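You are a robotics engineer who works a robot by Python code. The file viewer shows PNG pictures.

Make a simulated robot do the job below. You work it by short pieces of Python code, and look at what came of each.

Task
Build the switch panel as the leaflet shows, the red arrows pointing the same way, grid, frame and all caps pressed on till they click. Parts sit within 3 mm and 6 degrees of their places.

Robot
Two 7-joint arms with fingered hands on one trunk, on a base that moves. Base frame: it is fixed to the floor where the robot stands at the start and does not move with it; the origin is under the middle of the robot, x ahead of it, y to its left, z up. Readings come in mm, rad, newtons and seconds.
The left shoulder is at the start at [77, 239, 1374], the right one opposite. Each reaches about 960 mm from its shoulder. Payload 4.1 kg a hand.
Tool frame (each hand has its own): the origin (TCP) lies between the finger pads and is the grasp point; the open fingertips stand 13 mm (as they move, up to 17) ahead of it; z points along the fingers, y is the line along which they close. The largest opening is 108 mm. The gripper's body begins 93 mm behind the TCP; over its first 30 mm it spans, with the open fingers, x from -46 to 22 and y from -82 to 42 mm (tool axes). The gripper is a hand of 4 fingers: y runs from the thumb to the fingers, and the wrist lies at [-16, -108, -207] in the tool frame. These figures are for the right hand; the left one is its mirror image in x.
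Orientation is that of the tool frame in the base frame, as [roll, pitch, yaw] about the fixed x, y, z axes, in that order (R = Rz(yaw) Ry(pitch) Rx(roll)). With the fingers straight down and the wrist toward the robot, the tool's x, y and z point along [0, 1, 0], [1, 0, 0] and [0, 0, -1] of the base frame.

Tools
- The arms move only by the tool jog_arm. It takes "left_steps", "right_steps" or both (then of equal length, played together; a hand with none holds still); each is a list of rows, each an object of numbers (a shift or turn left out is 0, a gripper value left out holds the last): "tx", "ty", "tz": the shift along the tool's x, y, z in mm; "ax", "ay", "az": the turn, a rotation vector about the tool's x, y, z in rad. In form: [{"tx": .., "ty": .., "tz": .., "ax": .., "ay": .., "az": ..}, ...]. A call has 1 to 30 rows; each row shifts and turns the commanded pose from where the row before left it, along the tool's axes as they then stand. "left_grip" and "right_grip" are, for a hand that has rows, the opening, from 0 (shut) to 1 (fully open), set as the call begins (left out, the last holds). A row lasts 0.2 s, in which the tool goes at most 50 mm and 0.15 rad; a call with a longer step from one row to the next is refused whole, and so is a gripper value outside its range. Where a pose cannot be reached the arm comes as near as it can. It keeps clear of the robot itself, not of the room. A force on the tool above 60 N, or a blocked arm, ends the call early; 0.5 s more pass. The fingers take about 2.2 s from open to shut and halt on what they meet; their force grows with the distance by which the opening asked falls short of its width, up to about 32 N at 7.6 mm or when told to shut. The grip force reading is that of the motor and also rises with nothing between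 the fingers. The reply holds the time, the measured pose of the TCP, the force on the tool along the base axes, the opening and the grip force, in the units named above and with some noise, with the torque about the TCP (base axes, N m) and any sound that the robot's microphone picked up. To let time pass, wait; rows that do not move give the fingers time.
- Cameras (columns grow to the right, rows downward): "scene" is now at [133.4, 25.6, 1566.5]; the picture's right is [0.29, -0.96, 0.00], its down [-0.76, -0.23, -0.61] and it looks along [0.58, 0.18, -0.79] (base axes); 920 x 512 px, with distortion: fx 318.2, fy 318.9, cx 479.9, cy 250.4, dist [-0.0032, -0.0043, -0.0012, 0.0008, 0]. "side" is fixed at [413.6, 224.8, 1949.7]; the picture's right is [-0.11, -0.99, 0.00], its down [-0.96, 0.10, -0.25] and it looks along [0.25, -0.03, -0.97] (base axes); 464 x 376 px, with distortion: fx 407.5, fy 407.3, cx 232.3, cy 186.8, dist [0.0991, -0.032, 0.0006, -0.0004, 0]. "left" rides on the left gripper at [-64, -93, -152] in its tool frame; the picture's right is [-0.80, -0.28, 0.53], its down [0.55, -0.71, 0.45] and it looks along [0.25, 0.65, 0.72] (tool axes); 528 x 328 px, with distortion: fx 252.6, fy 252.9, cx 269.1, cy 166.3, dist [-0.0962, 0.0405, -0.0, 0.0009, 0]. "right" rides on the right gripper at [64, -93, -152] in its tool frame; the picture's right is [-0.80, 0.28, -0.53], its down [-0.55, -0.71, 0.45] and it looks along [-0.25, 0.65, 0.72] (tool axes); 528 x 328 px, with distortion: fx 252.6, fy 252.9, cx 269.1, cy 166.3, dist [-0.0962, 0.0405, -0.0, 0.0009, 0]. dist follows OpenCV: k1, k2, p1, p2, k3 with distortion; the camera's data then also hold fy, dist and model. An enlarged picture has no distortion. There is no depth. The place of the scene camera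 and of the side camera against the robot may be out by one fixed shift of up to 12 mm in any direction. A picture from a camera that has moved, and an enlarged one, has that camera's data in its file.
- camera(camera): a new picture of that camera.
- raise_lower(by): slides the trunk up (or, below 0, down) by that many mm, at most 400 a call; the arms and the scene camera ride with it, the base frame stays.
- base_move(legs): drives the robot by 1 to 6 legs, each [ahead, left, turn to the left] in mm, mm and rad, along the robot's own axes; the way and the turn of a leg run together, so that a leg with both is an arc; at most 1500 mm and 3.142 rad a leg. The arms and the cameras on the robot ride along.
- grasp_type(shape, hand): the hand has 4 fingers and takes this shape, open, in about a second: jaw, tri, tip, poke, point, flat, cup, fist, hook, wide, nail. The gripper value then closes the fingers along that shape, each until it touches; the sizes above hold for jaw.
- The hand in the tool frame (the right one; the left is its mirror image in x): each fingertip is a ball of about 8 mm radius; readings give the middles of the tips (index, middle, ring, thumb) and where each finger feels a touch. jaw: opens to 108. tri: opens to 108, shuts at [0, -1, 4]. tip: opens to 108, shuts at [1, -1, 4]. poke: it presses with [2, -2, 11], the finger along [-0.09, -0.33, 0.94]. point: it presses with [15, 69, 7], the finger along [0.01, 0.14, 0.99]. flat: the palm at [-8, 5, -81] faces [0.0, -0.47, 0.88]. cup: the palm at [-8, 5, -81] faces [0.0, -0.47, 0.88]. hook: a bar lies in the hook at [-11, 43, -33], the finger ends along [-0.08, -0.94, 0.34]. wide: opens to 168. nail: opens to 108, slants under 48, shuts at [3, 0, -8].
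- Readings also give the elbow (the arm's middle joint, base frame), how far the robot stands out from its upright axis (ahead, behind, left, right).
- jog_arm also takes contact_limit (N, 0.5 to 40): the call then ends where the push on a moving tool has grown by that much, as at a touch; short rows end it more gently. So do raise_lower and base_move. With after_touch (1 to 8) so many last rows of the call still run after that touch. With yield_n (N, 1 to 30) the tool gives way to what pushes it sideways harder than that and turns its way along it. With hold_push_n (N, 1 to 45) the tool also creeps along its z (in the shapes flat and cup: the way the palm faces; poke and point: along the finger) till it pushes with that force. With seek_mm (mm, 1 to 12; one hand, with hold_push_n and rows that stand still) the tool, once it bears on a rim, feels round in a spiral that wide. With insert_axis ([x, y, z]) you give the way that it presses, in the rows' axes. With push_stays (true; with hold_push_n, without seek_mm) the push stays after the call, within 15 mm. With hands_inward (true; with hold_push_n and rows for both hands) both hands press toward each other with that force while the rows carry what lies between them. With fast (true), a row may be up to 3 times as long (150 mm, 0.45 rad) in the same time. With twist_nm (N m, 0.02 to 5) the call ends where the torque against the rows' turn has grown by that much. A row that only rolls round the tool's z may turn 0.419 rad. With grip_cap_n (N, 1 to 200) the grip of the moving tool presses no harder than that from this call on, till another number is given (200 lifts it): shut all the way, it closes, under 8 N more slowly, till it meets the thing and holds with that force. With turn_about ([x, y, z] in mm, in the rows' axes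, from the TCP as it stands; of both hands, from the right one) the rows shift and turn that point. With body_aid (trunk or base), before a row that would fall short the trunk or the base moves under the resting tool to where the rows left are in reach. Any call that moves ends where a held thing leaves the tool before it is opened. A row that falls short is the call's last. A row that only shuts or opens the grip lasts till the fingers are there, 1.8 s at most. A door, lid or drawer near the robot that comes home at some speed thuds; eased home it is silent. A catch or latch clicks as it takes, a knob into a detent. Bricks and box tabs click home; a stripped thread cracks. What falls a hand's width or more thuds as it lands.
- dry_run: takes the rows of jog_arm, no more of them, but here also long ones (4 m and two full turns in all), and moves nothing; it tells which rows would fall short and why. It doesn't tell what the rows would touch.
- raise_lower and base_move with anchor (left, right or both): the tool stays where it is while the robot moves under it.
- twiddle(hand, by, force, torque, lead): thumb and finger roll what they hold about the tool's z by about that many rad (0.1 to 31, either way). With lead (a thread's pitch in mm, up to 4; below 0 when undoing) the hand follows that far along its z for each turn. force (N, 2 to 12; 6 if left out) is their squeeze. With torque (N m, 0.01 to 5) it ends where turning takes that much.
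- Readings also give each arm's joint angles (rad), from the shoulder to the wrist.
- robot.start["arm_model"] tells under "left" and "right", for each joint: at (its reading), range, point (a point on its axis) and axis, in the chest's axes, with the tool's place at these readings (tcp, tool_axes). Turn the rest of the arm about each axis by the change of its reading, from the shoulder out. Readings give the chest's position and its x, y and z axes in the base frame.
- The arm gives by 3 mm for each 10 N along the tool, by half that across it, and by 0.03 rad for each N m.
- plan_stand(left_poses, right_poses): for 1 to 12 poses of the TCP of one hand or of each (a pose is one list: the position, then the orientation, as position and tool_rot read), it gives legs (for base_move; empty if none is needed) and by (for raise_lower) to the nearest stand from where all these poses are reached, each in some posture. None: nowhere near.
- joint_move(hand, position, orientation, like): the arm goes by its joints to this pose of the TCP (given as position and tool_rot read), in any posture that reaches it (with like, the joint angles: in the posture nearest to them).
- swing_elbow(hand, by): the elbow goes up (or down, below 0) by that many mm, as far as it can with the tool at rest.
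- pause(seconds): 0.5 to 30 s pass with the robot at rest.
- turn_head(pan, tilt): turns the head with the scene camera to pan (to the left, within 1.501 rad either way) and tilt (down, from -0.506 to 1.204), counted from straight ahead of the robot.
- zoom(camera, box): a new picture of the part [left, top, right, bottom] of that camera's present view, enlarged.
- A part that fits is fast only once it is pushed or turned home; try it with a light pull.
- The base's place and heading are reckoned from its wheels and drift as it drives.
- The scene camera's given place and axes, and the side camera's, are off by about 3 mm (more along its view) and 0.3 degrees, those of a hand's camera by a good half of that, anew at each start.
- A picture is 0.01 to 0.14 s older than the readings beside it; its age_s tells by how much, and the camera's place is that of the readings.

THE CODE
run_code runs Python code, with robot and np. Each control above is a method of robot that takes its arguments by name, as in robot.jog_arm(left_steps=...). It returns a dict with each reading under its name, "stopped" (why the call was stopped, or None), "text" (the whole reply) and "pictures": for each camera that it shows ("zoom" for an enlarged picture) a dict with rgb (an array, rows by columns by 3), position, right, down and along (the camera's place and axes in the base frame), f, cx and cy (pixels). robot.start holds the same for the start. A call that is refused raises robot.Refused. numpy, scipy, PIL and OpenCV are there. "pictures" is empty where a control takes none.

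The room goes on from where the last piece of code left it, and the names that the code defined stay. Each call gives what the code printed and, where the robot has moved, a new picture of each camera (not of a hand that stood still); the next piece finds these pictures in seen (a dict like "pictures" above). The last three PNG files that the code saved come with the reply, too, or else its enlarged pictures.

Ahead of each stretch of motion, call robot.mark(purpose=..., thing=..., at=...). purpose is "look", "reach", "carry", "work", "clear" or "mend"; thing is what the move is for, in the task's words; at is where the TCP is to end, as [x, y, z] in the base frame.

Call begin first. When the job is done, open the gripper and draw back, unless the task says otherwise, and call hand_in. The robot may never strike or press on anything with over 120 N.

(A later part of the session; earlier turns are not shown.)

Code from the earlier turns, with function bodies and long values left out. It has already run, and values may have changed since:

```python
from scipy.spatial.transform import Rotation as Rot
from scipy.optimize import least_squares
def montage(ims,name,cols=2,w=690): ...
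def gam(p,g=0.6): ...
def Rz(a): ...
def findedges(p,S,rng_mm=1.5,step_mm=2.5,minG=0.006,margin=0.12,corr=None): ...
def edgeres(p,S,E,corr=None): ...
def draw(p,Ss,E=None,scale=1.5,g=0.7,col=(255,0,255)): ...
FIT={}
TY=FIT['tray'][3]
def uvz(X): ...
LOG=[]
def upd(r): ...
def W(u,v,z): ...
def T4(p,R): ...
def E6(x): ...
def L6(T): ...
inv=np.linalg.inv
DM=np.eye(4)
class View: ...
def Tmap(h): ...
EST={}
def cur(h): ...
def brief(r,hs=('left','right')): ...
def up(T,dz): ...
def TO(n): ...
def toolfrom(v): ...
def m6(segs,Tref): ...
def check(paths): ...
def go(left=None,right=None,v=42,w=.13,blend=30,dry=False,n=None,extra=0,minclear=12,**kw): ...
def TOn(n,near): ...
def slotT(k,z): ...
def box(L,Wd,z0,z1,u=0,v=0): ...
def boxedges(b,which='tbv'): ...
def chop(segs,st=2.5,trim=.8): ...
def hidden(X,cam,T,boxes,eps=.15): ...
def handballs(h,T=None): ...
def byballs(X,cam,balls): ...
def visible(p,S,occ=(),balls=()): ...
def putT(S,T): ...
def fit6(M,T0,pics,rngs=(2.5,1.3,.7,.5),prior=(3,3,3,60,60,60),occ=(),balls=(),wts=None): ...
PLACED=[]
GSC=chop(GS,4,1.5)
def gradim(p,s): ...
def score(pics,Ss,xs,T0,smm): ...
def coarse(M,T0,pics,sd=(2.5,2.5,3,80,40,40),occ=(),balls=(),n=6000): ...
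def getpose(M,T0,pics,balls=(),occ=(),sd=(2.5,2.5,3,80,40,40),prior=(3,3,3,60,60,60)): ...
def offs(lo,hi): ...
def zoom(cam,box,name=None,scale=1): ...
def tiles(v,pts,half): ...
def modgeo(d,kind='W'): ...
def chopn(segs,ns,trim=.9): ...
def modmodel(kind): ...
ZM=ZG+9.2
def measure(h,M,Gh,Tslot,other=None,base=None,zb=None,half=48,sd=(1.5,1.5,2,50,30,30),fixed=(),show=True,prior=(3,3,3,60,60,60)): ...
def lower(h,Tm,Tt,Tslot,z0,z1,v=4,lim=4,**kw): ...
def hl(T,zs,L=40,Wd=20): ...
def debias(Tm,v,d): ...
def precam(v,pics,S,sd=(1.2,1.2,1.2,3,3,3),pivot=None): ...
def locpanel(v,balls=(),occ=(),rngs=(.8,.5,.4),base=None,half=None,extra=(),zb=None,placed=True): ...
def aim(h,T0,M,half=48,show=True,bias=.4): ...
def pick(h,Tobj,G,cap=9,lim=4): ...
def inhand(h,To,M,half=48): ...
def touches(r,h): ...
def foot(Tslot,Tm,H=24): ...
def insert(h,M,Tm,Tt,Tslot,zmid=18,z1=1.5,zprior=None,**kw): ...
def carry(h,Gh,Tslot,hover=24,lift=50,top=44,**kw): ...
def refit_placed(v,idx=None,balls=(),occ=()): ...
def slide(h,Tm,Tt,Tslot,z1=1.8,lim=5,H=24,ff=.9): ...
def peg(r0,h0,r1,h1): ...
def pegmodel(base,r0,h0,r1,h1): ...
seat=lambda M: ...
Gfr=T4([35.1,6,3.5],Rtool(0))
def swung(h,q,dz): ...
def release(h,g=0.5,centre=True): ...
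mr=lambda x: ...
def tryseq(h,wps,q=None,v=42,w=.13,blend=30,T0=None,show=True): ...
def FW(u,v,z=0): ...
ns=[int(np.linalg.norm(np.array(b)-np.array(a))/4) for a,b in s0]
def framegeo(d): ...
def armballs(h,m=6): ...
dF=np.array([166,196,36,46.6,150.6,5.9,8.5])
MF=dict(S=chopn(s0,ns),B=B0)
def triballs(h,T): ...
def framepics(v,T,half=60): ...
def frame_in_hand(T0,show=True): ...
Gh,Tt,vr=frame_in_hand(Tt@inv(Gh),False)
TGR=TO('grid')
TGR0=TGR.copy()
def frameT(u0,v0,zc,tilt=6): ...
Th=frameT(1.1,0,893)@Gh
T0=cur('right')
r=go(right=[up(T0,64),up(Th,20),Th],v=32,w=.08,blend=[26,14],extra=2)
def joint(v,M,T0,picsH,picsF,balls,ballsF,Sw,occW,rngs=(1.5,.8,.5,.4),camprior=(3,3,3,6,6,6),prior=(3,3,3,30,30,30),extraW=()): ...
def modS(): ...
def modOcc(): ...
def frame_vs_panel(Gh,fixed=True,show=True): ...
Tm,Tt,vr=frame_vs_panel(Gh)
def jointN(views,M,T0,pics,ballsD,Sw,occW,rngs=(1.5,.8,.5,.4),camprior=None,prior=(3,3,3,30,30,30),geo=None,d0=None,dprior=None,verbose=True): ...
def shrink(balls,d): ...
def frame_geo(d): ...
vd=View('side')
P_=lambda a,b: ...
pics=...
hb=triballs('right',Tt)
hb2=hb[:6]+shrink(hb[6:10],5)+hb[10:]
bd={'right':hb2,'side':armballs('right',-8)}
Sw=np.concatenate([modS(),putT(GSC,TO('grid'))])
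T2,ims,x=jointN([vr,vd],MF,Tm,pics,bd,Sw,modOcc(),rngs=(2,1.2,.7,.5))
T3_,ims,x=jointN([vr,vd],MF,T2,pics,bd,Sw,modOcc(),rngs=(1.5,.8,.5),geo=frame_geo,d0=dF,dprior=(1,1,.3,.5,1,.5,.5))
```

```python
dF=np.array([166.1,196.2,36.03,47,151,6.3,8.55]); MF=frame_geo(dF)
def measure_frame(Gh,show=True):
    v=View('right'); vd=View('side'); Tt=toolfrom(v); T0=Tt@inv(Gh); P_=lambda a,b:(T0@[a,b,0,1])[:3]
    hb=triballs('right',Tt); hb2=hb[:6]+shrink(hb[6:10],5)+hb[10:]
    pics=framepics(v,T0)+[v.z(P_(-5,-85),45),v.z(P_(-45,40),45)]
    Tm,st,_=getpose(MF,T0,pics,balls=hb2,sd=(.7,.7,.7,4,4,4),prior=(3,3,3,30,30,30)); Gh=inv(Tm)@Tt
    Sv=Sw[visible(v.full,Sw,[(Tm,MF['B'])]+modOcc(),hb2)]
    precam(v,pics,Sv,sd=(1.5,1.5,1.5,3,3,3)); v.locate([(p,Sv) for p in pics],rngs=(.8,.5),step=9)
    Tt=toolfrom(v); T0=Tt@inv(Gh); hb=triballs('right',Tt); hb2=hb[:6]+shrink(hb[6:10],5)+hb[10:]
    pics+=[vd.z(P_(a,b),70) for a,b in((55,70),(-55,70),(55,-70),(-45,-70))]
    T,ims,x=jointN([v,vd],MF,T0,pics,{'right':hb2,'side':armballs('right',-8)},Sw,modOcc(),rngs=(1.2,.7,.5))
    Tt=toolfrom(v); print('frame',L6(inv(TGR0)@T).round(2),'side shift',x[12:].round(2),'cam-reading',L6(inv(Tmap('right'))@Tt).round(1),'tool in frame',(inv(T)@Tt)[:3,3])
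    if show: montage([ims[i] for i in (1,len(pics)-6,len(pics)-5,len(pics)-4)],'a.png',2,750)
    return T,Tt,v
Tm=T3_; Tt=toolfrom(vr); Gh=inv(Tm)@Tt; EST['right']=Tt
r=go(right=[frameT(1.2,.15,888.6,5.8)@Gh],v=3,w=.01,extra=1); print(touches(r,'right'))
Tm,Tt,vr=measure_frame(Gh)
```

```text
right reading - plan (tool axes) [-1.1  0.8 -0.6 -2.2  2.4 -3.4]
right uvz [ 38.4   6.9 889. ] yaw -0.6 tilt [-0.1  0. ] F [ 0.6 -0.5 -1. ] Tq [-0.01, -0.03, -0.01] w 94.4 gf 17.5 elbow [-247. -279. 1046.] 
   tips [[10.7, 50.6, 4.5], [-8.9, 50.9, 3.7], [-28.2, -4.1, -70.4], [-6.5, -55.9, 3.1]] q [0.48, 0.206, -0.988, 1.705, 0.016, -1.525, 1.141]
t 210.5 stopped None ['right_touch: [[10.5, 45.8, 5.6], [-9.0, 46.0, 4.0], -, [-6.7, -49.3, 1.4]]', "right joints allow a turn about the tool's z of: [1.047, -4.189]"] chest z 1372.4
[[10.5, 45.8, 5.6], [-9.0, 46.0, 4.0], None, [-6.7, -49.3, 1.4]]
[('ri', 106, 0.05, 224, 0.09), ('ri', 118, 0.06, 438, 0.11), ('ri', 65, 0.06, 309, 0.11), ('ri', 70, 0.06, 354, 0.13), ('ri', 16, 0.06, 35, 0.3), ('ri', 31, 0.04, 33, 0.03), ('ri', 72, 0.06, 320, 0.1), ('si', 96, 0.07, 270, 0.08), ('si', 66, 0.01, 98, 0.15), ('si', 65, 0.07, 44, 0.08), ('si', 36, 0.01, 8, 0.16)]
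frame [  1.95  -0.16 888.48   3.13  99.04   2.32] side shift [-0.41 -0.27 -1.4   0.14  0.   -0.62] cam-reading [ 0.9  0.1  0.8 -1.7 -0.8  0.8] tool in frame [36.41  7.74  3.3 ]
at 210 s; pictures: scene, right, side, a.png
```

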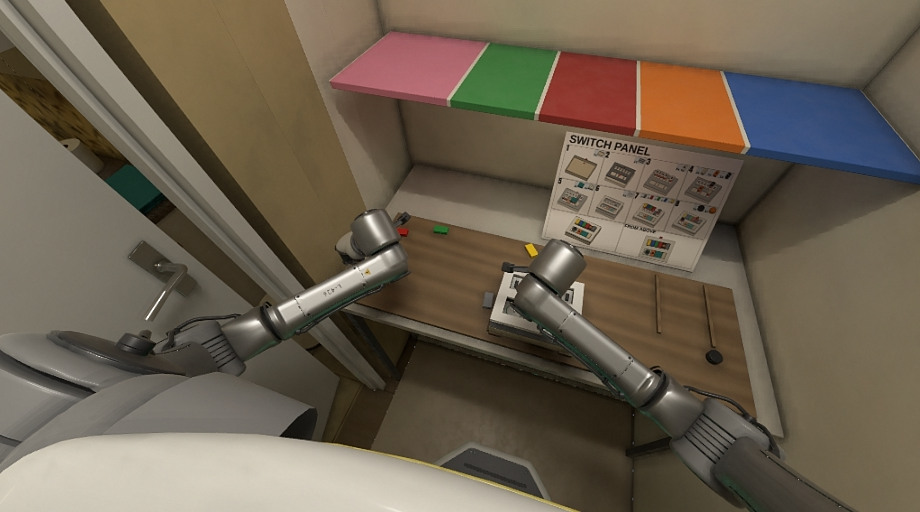

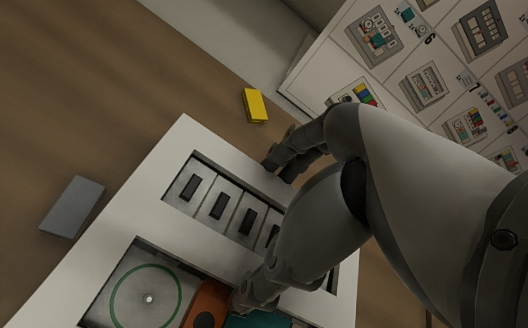

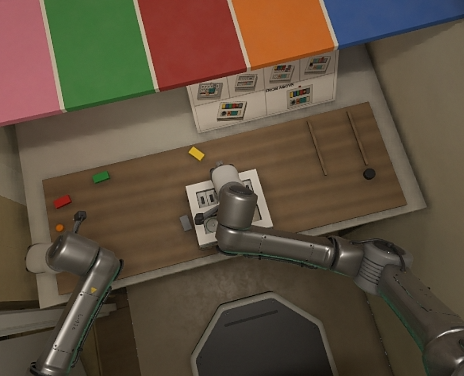

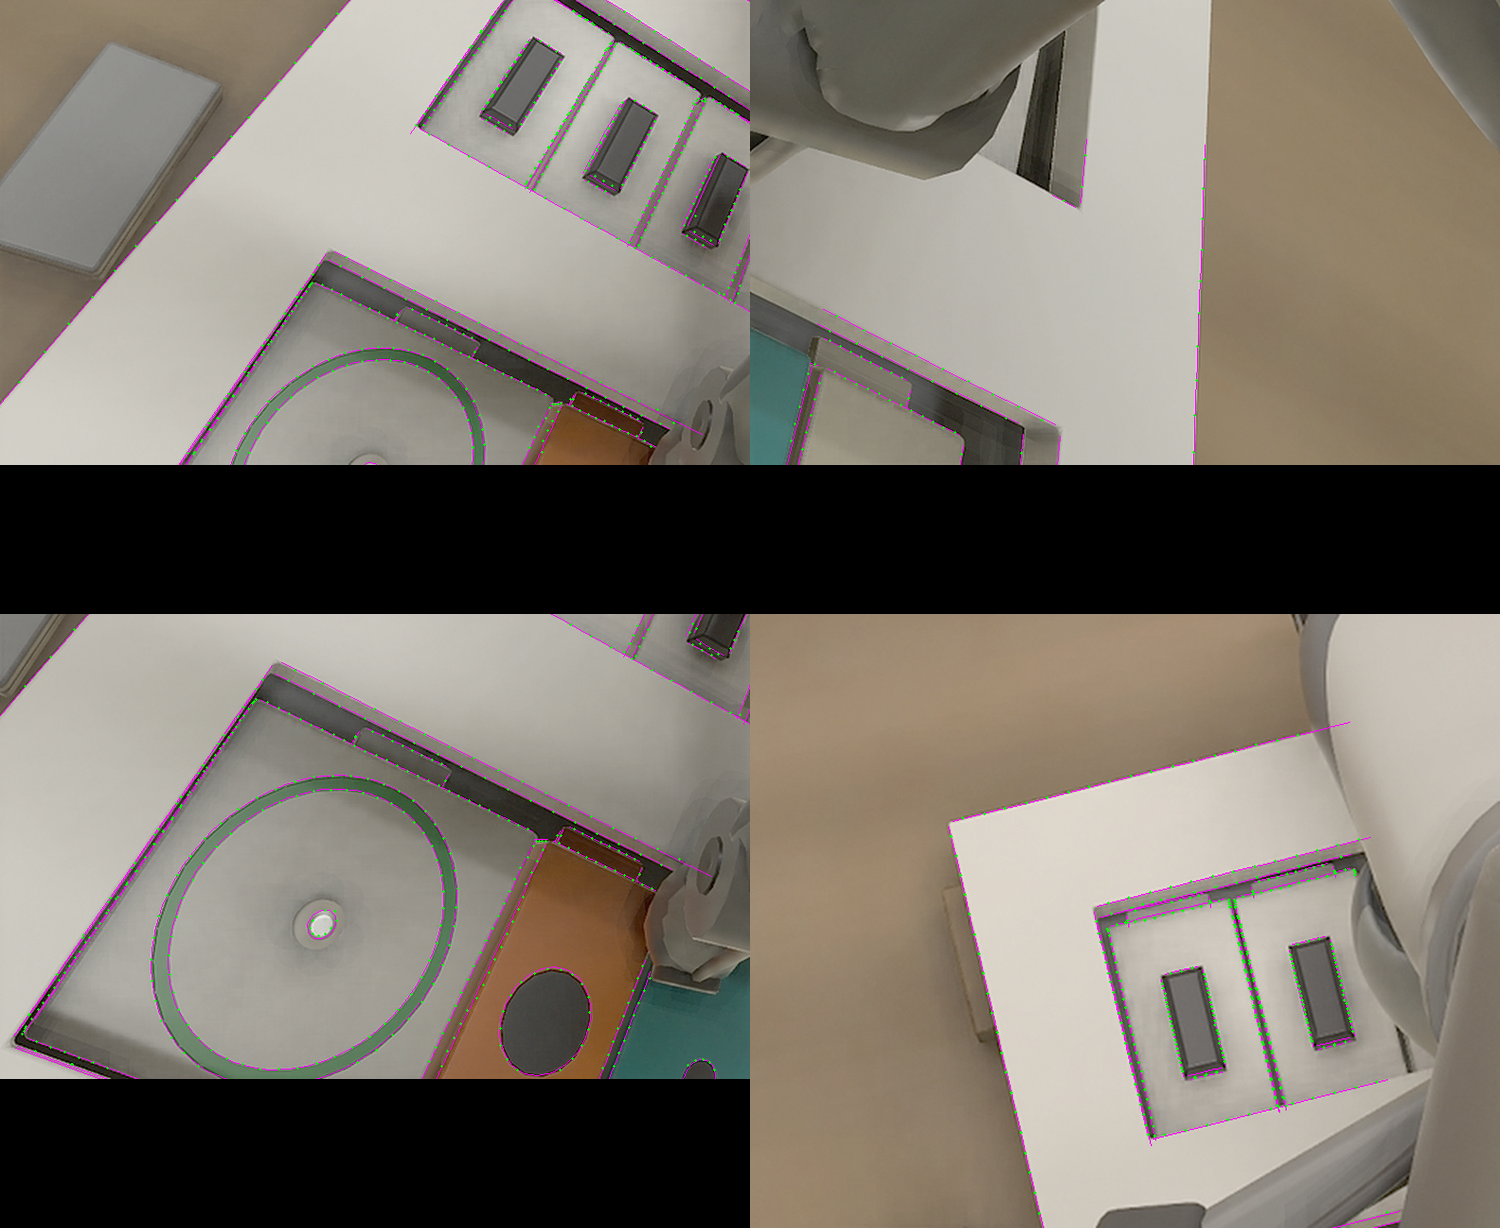

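```python
Gh=inv(Tm)@Tt; EST['right']=Tt
r=go(right=[frameT(1.35,.1,886.5,5.7)@Gh,frameT(1.2,.15,881.8,5.7)@Gh],v=1.6,w=.01,blend=1,contact_limit=2.5); print(touches(r,'right'))
Tm,Tt,vr=measure_frame(Gh)
```

```text
right reading - plan (tool axes) [-1.9 -0.9 -1.1  9.3  0.7  5.1]
right uvz [ 36.9   6.1 882.7] yaw -1.1 tilt [-0.11 -0.  ] F [ 0.  -0.6 -0.4] Tq [0.04, -0.05, 0.0] w 94.5 gf 17.5 elbow [-251. -275. 1041.] 
   tips [[10.7, 50.6, 4.5], [-9.0, 50.1, 4.2], [-28.2, -4.1, -70.4], [-6.5, -55.9, 3.1]] q [0.476, 0.202, -0.99, 1.689, 0.014, -1.522, 1.145]
t 212.4 stopped None ['right_touch: [[10.1, 44.1, 5.1], [-8.8, 44.7, 5.3], -, [-6.0, -50.8, 1.7]]', "right joints allow a turn about the tool's z of: [1.047, -4.189]"] chest z 1372.4
[[10.1, 44.1, 5.1], [-8.8, 44.7, 5.3], None, [-6.0, -50.8, 1.7]]
[('ri', 87, 0.04, 243, 0.13), ('ri', 109, 0.07, 420, 0.15), ('ri', 65, 0.06, 286, 0.12), ('ri', 48, 0.04, 326, 0.12), ('ri', 15, 0.06, 32, 0.24), ('ri', 30, 0.05, 29, 0.29), ('ri', 71, 0.06, 293, 0.11), ('si', 89, 0.06, 269, 0.08), ('si', 68, 0.03, 96, 0.15), ('si', 51, 0.02, 31, 0.4), ('si', 42, 0.06, 12, 0.08)]
frame [  0.65  -0.75 882.64  -2.01  99.19  -3.14] side shift [-0.38 15.54 -1.4  14.73 -0.17 -2.93] cam-reading [  0.8   0.8   0.2 -11.3  -1.1  -0.9] tool in frame [36.83  7.68  3.47]
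at 212 s; pictures: scene, right, side, a.png
```

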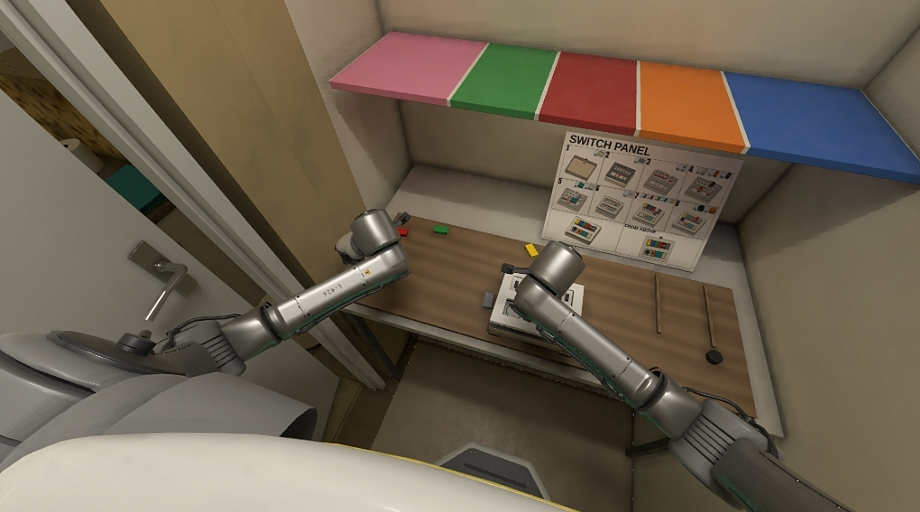

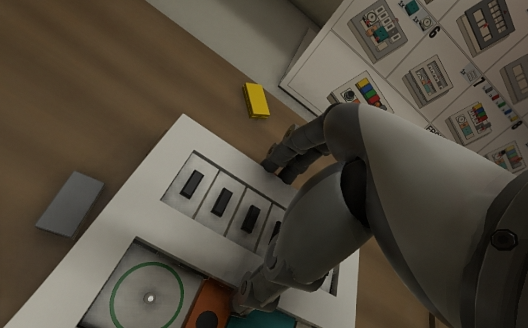

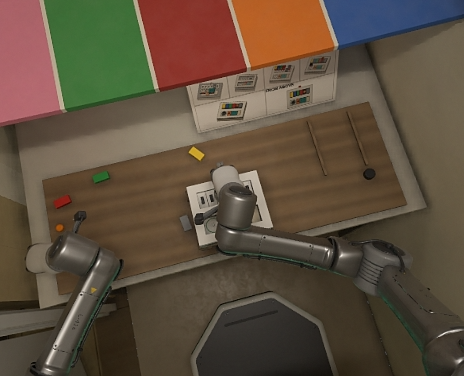

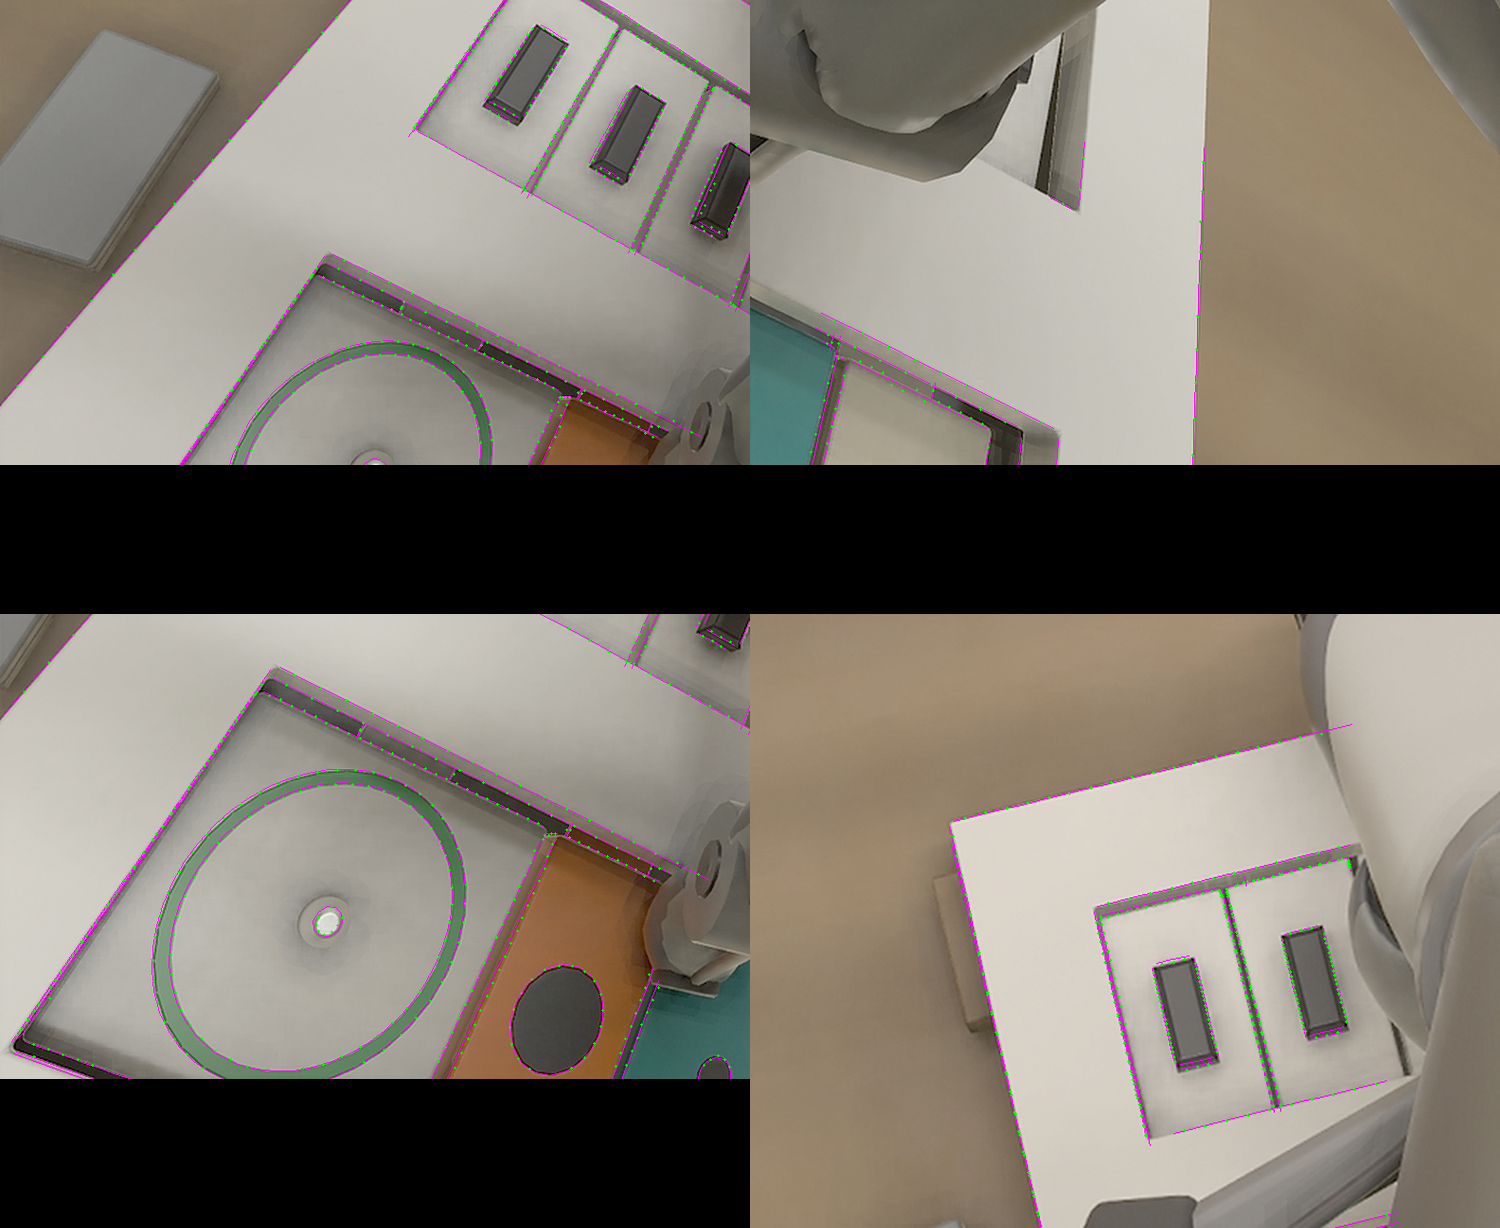

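```python
def measure_frame(Gh,show=True,Sw_=None):
    v=View('right'); vd=View('side'); Tt=toolfrom(v); T0=Tt@inv(Gh); P_=lambda a,b:(T0@[a,b,0,1])[:3]
    hb=triballs('right',Tt); hb2=hb[:6]+shrink(hb[6:10],5)+hb[10:]
    pics=framepics(v,T0)+[v.z(P_(-5,-85),45),v.z(P_(-45,40),45)]
    Tm,st,_=getpose(MF,T0,pics,balls=hb2,sd=(.7,.7,.7,4,4,4),prior=(3,3,3,30,30,30)); Gh=inv(Tm)@Tt
    Sv=Sw[visible(v.full,Sw,[(Tm,MF['B'])]+modOcc(),hb2)]
    precam(v,pics,Sv,sd=(1.5,1.5,1.5,3,3,3)); v.locate([(p,Sv) for p in pics],rngs=(.8,.5),step=9)
    Tt=toolfrom(v); T0=Tt@inv(Gh); hb=triballs('right',Tt); hb2=hb[:6]+shrink(hb[6:10],5)+hb[10:]
    pics+=[vd.z(P_(a,b),70) for a,b in((55,70),(-55,70),(55,-70),(-45,-70))]
    T,ims,x=jointN([v,vd],MF,T0,pics,{'right':hb2,'side':armballs('right',-8)},Sw,modOcc(),rngs=(1.2,.7,.5),camprior={'side':(.01,.01,.01,.01,.01,.01)},verbose=False)
    Tt=toolfrom(v); print('frame',L6(inv(TGR0)@T).round(2),'side shift',x[12:].round(2),'cam-reading',L6(inv(Tmap('right'))@Tt).round(1),'tool in frame',(inv(T)@Tt)[:3,3])
    if show: montage([ims[i] for i in (1,len(pics)-6,len(pics)-5,len(pics)-4)],'a.png',2,750)
    return T,Tt,v,vd
Tm,Tt,vr,vd=measure_frame(inv(Tm)@Tt,False)
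for i in (0,1,2,6,9):
    T,M=PLACED[i]; oc=[(T2,M2['B']) for j,(T2,M2) in enumerate(PLACED) if j!=i]+[(Tm,MF['B'])]
    Tn,st,_=fit6(M,T,[vr.z(T[:3,3],40)]+([vd.z(T[:3,3],60)] if i in(0,1,9) else []),rngs=(1.2,.7,.4),prior=(1,1,.3,3,3,20),occ=oc,balls=triballs('right',Tt)); print(i,L6(inv(T)@Tn).round(2),st)
montage([gam(vr.z(W(40,62,874),28),.6),gam(vr.z(W(-36,62,874),32),.6),gam(vd.z(W(36,60,874),45),.7),gam(vd.z(W(-36,60,874),45),.7)],'a.png',2,750)
```

```text
frame [  0.56  -0.71 882.9    1.97 108.25  -5.08] side shift [ 0.   -0.4  -0.    0.   -0.49 -0.  ] cam-reading [ 0.8  0.7  0.3 -4.7  1.5  0.7] tool in frame [36.87  7.68  3.43]
0 [-0.42 -0.   -0.03  0.85 -0.12  3.89] [('right', 120, 0.09), ('side', 137, 0.06)]
1 [-0.01 -0.04 -0.07  8.34 -0.19  0.37] [('right', 117, 0.1), ('side', 108, 0.05)]
2 [  0.78  -0.91  -2.41  -0.04 -23.08  14.62] [('right', 102, 0.04)]
6 [-0.07  0.22  0.1  -0.76 -0.01 -1.  ] [('right', 61, 0.08)]
9 [-0.03  0.05  0.85 37.11  0.09 -8.22] [('right', 200, 0.08), ('side', 150, 0.18)]
at 212 s; pictures: a.png
```

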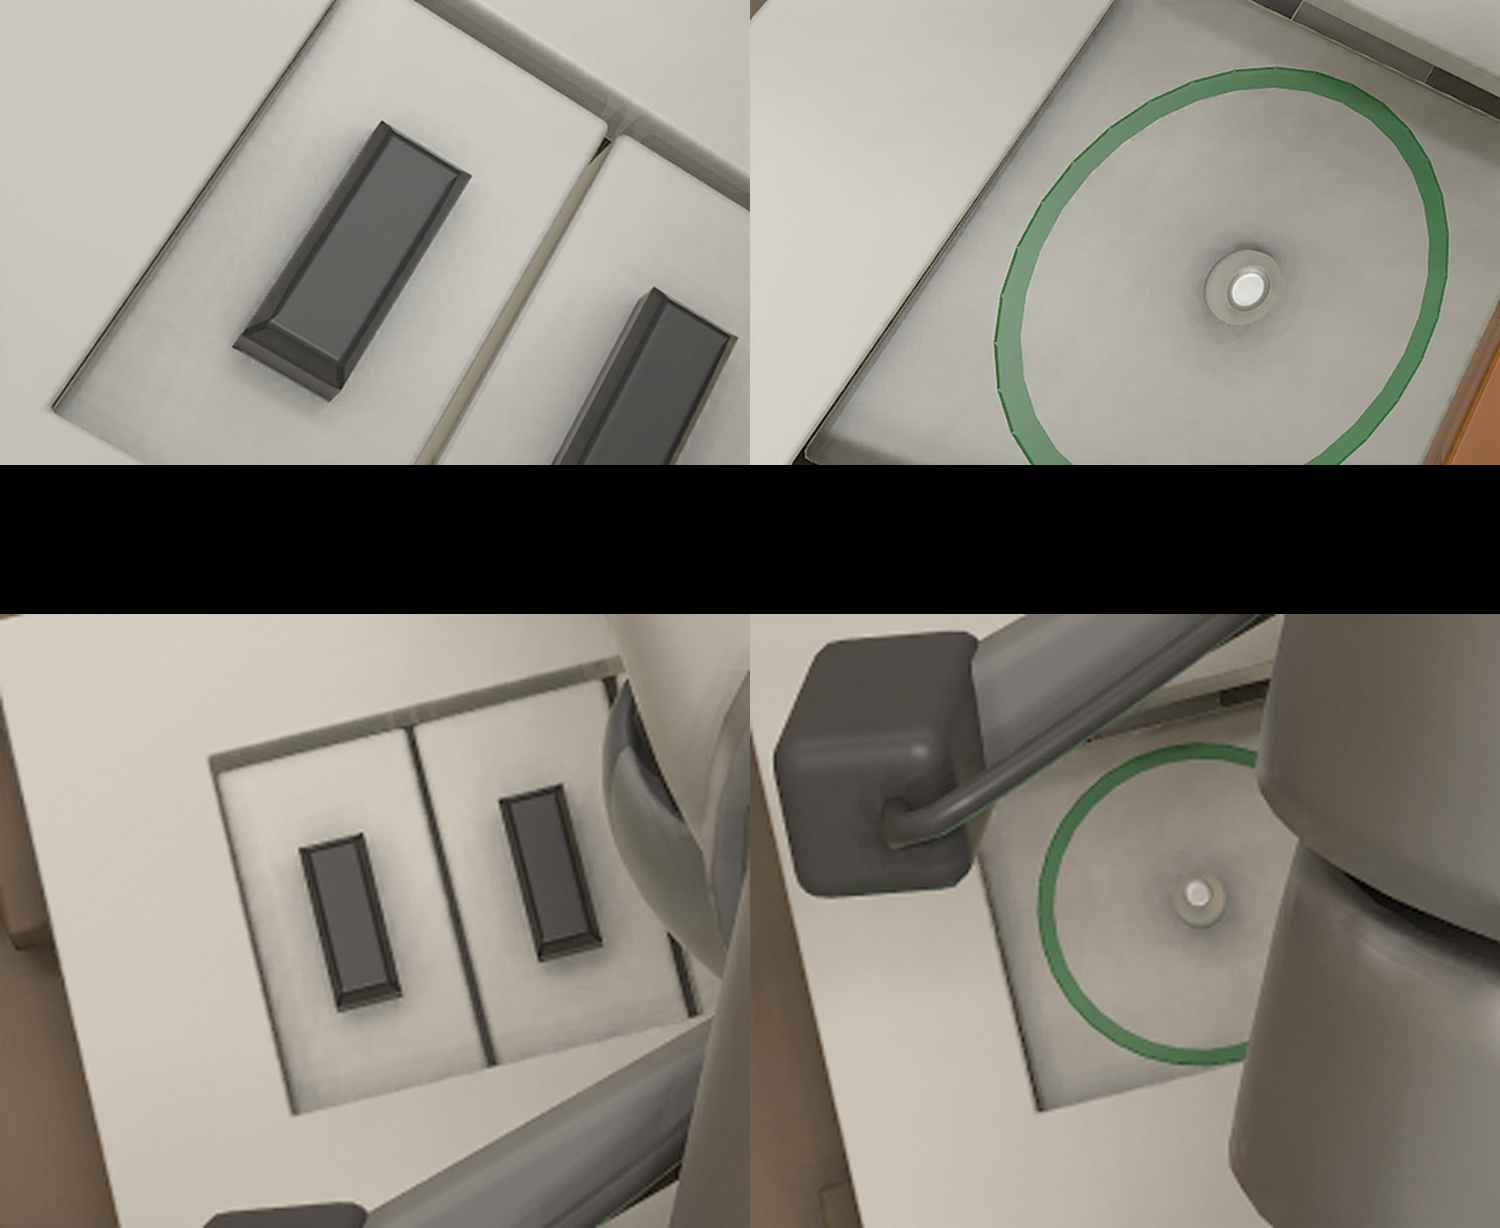

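```python
Gh=inv(Tm)@Tt; EST['right']=Tt
D=Tt.copy(); D=TGR0@T4([.75,.85,-.6],Rz(.003))@inv(TGR0)@Tt
r=go(right=[D],n=2,extra=2); print(touches(r,'right'))
Tm,Tt,vr,vd=measure_frame(Gh,False)
montage([gam(vr.z(W(40,62,874),28),.6),gam(vr.z(W(-36,62,874),32),.6),gam(vd.z(W(36,60,874),45),.7),gam(vd.z(W(-36,60,874),45),.7)],'a.png',2,750)
```

```text
right reading - plan (tool axes) [-0.9 -0.6 -0.9  1.7 -3.8 -3.5]
right uvz [ 37.8   7.  882.7] yaw -0.8 tilt [-0.1  -0.01] F [-0.4  0.3 -0.3] Tq [0.01, -0.12, -0.06] w 94.4 gf 17.5 elbow [-251. -275. 1041.] 
   tips [[10.7, 50.6, 4.5], [-9.0, 50.1, 4.2], [-28.2, -4.1, -70.4], [-6.7, -57.4, 3.3]] q [0.478, 0.202, -0.991, 1.688, 0.014, -1.518, 1.141]
t 213.7 stopped None ['left_mean force: [0.2, -0.02, -0.19]', 'right_mean force: [0.11, -0.13, 0.23]', 'right_touch: [[9.3, 45.4, 4.7], [-9.2, 45.4, 4.9], -, [-6.8, -50.7, 2.0]]', "right joints allow a turn about the tool's z of: [1.047, -4.189]"] chest z 1372.4
[[9.3, 45.4, 4.7], [-9.2, 45.4, 4.9], None, [-6.8, -50.7, 2.0]]
frame [  0.54  -0.22 882.6    0.51 103.95  -1.22] side shift [ 0.    0.   -0.    0.35 -0.51 -0.  ] cam-reading [ 0.7 -0.1  0.6 -4.9  0.1  0.2] tool in frame [36.99  7.87  3.31]
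at 214 s; pictures: scene, side, a.png
```

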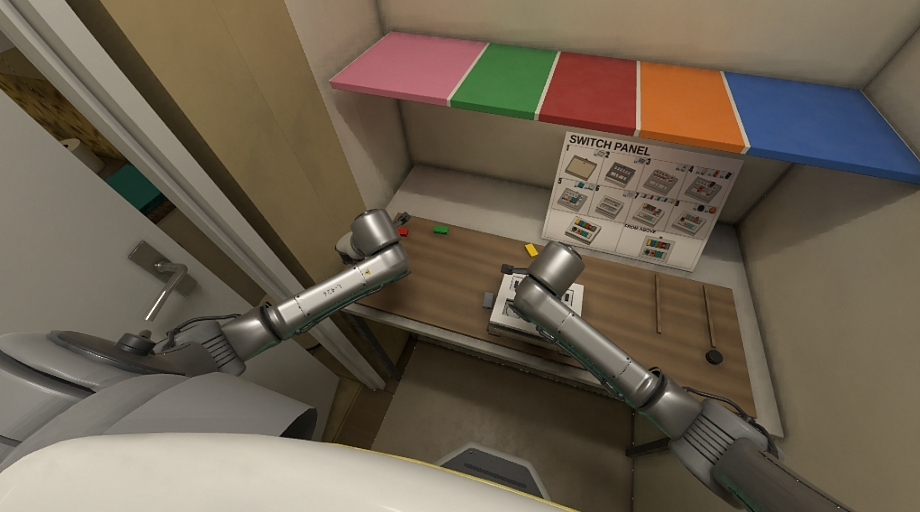

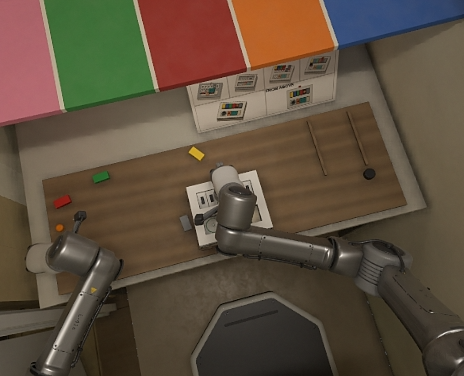

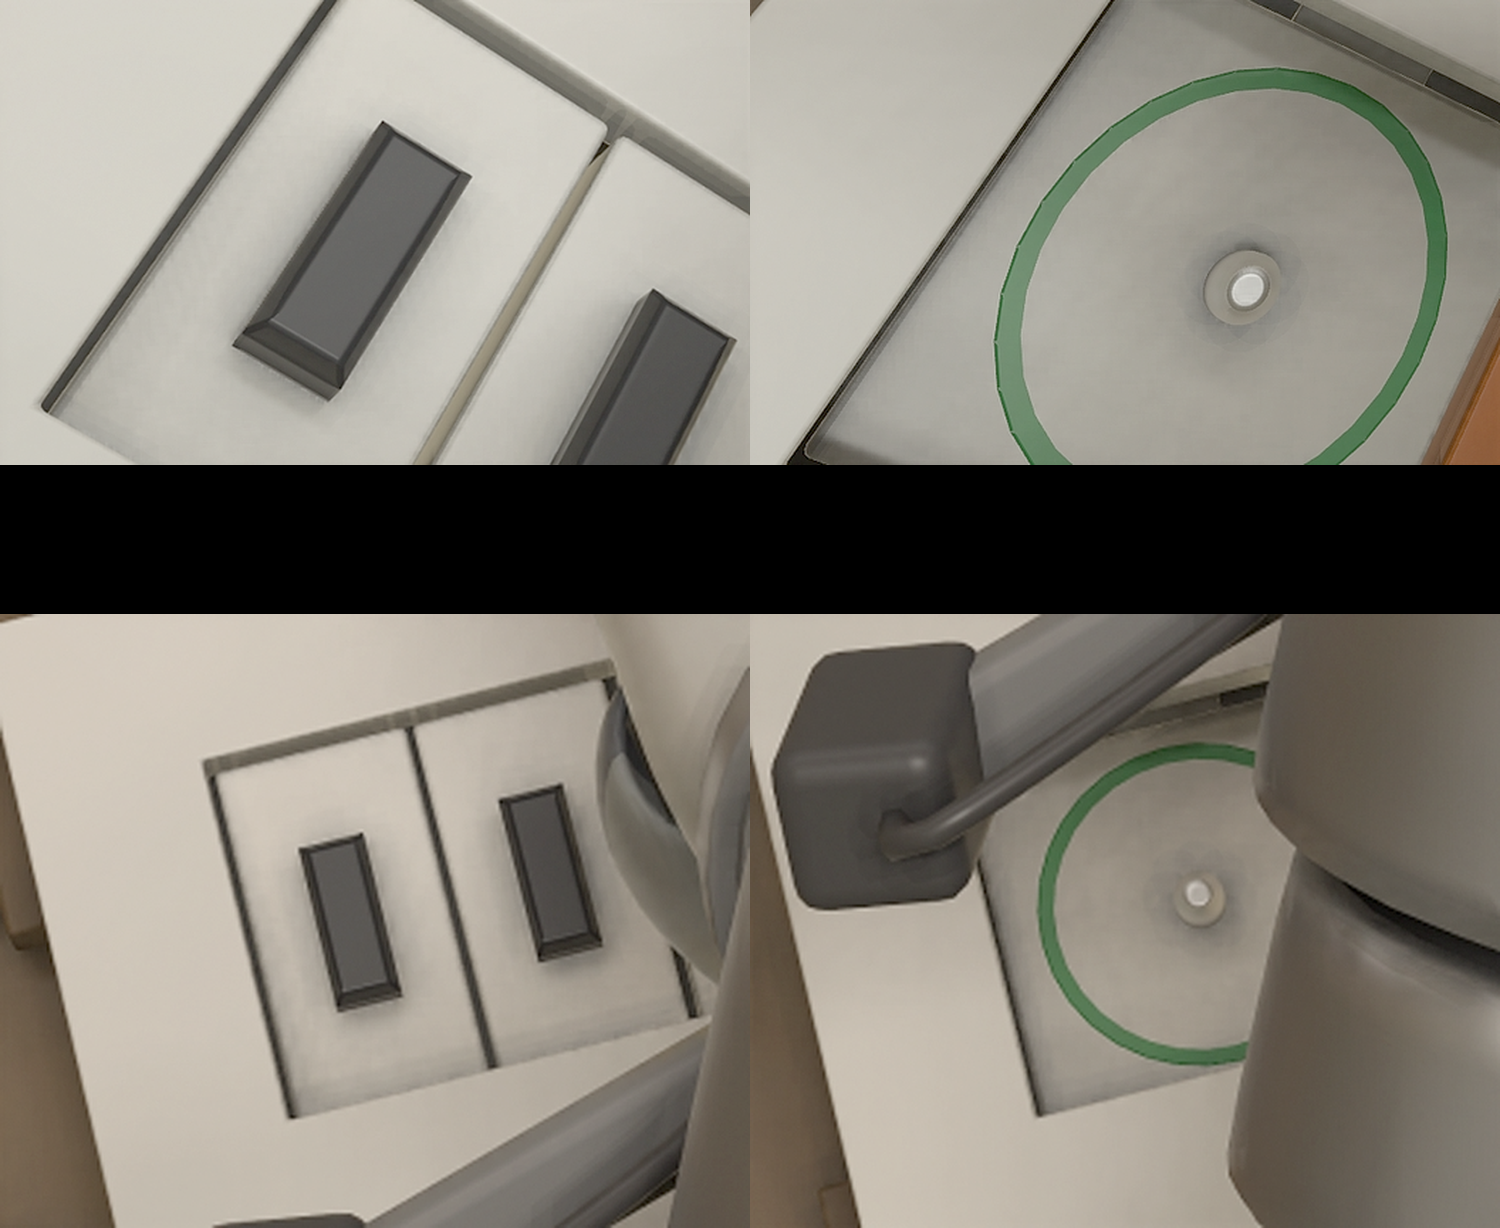

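```python
Gh=inv(Tm)@Tt; EST['right']=Tt
D=TGR0@T4([.95,.25,0.1],Rz(.001))@inv(TGR0)@Tt
r=go(right=[D],n=1,extra=1); print(touches(r,'right'))
Tm,Tt,vr,vd=measure_frame(Gh,False); e=L6(inv(TGR0)@Tm)
if .9<e[0]<2.0 and abs(e[1]-.1)<.7 and abs(e[5])<7:
    robot.mark(purpose='clear',thing='frame',at=list((DM@up(Tt,3))[:3,3]))
    r=upd(robot.jog_arm(right_steps=[{'tz':0},{'tz':-.6},{'tz':-1.2},{'tz':-1.2}],right_grip=1.0)); EST.pop('right',None); brief(r,['right']); print(touches(r,'right'))
    vr=View('right'); vd=View('side'); vs=View('scene')
    montage([gam(vr.full,.6),gam(vr.z(W(0,62,874),55),.6),gam(vd.z(W(0,0,874),130),.7),gam(vs.z(W(-30,20,870),120),.7)],'a.png',2,750)
```

```text
right reading - plan (tool axes) [-1.5 -0.1 -0.3  4.9  0.   0.8]
right uvz [ 38.5   6.5 882.5] yaw -0.8 tilt [-0.1  -0.01] F [-0.   0.4  1.7] Tq [0.07, -0.11, 0.0] w 94.3 gf 18.0 elbow [-251. -275. 1045.] 
   tips [[9.8, 49.7, 5.1], [-8.7, 49.4, 4.2], [-28.2, -4.1, -70.4], [-6.7, -57.4, 3.3]] q [0.478, 0.202, -0.991, 1.684, 0.014, -1.513, 1.141]
t 214.6 stopped None ['right_touch: [[9.7, 43.4, 4.8], [-8.4, 43.6, 3.7], -, [-7.3, -51.4, 0.4]]', "right joints allow a turn about the tool's z of: [1.047, -4.189]"] chest z 1372.4
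[[9.7, 43.4, 4.8], [-8.4, 43.6, 3.7], None, [-7.3, -51.4, 0.4]]
frame [  1.18  -0.19 882.29   0.58 102.66   0.06] side shift [-0.   -0.   -0.    0.33 -0.49 -0.  ] cam-reading [ 1.3  0.3  0.9 -4.2  1.  -0. ] tool in frame [37.55  7.87  3.16]
right uvz [ 39.4   6.3 884.2] yaw -0.6 tilt [-0.11 -0.  ] F [ 0.1 -0.1  1.1] Tq [0.0, -0.01, 0.02] w 106.0 gf 0.1 elbow [-249. -276. 1045.] 
   tips [[9.3, 60.3, 4.1], [-9.1, 61.0, 5.6], [-27.5, -8.0, -59.8], [-6.6, -61.2, 2.3]] q [0.483, 0.201, -0.988, 1.686, 0.019, -1.52, 1.138]
t 216.8 stopped None ["right joints allow a turn about the tool's z of: [1.047, -4.189]"] chest z 1372.4
None
at 217 s; pictures: scene, right, side, a.png
```

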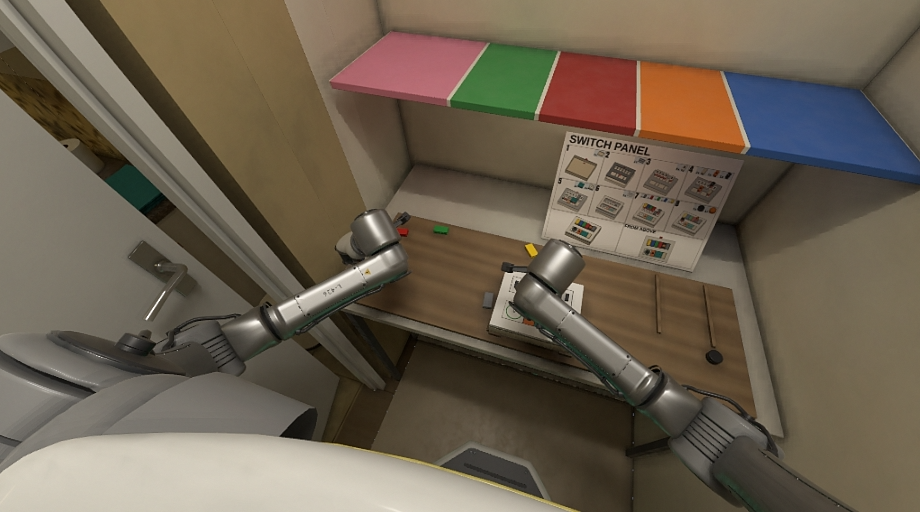

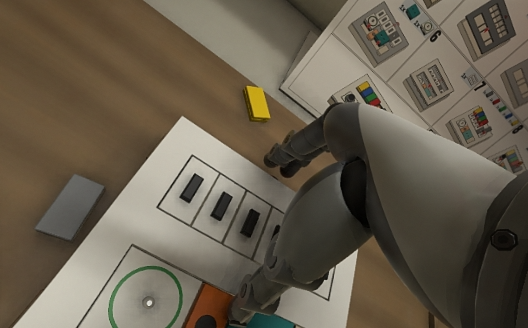

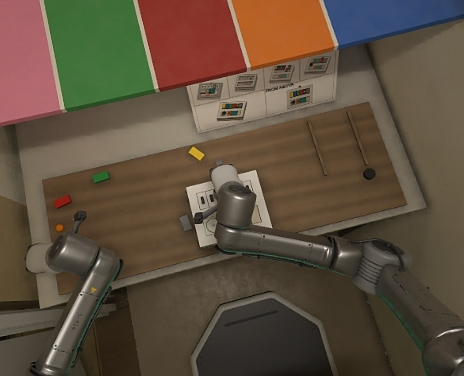

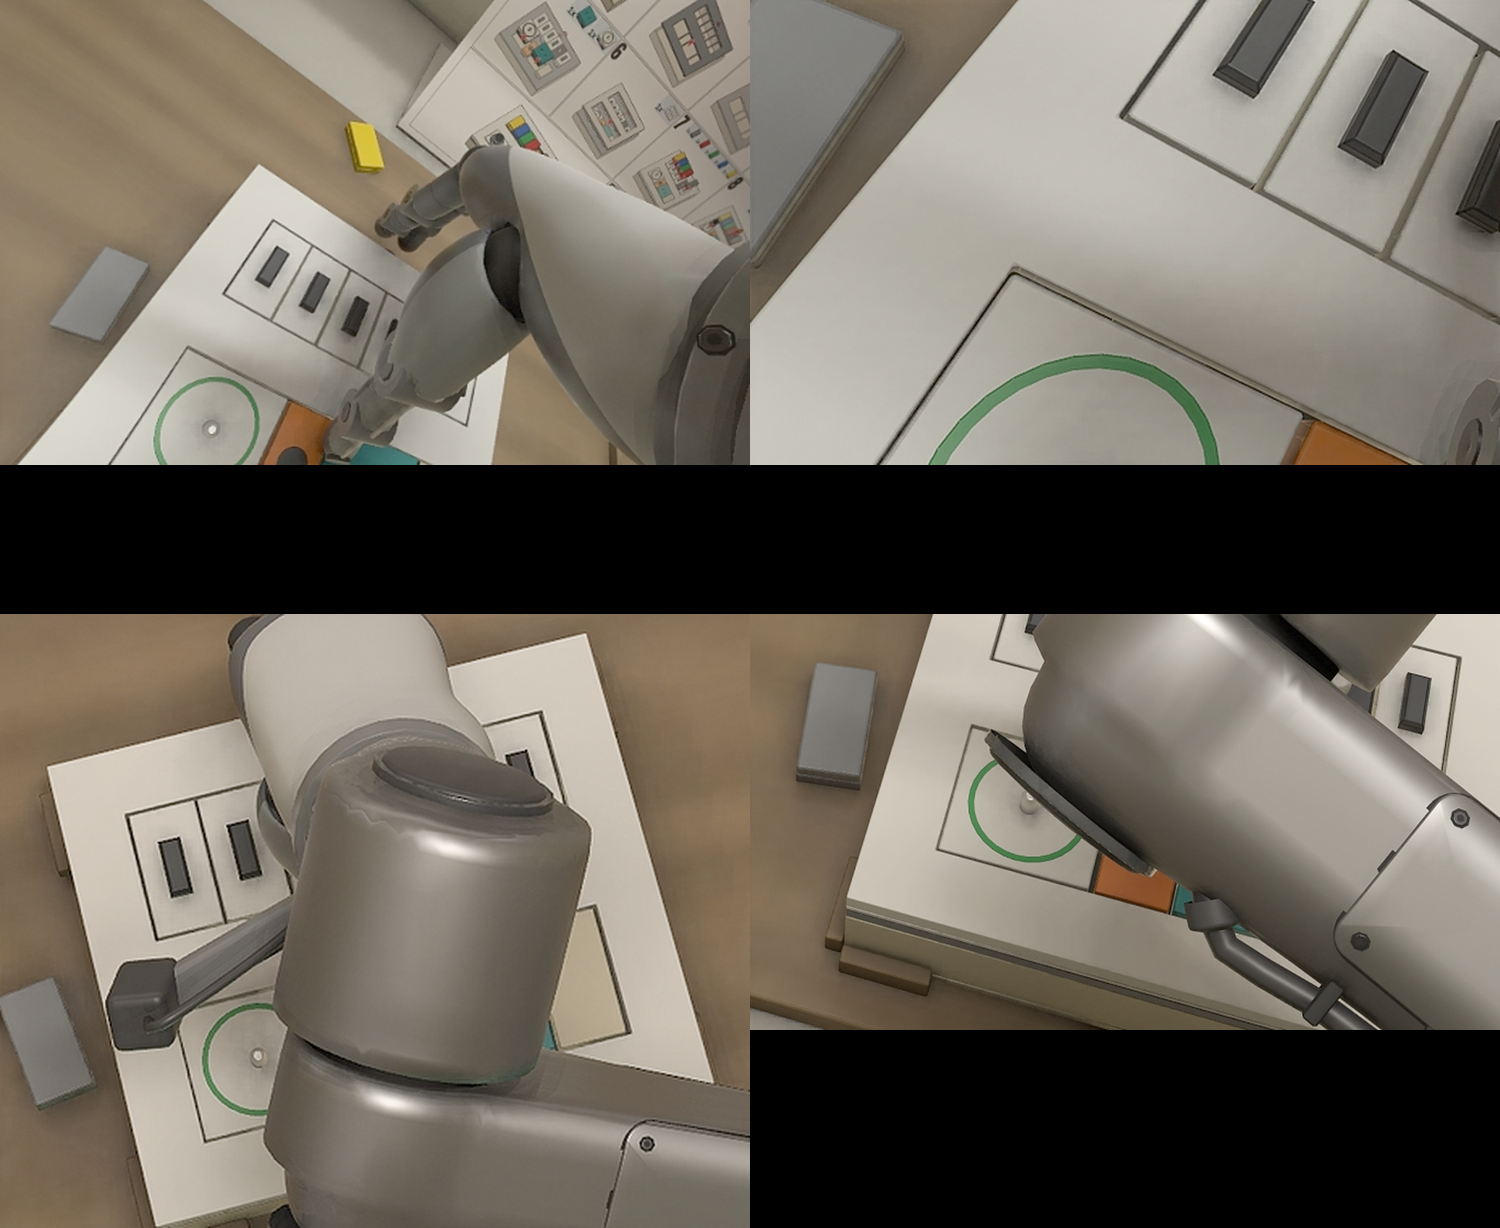

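```python
for l in LOG:
    if l.get('left_shape')=='tri' and l.get('left_gripper_width',99)<60:
        print(l['time_s'],uvz(l['left_position']).round(1),l['left_wrist_force'],l['left_gripper_width'],l['left_gripper_force'],l['left_fingertips'],[x for x in l['text'].split('\n') if x.startswith(('left_touch','heard','stopped'))])
Tt=toolfrom(vr); Tm,Tt,vr,vd=measure_frame(inv(frameT(0,0,873.9,0))@Tt)
```

```text
27.7 [  1.3   1.5 885.8] [0.2, -0.2, -0.7] 0.0 15.9 [[-8.5, 4.2, 4.3], [9.1, 0.8, 1.8], [27.3, -4.8, -71.3], [-1.8, -4.6, 2.2]] []
30.0 [ -0.2   0.7 880. ] [0.1, 0.6, 2.8] 0.0 14.9 [[-8.5, 4.2, 4.3], [9.1, 0.8, 1.8], [27.3, -4.8, -71.3], [-1.8, -4.6, 2.2]] ['heard: snap', "stopped in row 9 (left hand): the force on the tool changed by as much as was asked; the commanded pose now lies on the row's line, as far along as the tool got"]
30.9 [  1.3   3.7 906.1] [-1.0, 0.0, 0.1] 0.0 32.1 [[-10.6, 6.4, 5.4], [11.2, -12.5, -4.6], [27.3, -4.8, -71.3], [-2.8, 1.3, 0.6]] []
frame [ -0.23  -0.11 875.02   1.02   1.59  -1.39] side shift [-0.   -0.33 -0.    0.   -0.39  0.  ] cam-reading [ 2.   0.7  0.6 -0.8  0.4  1.6] tool in frame [40.34  8.29  8.57]
at 217 s; pictures: a.png
```

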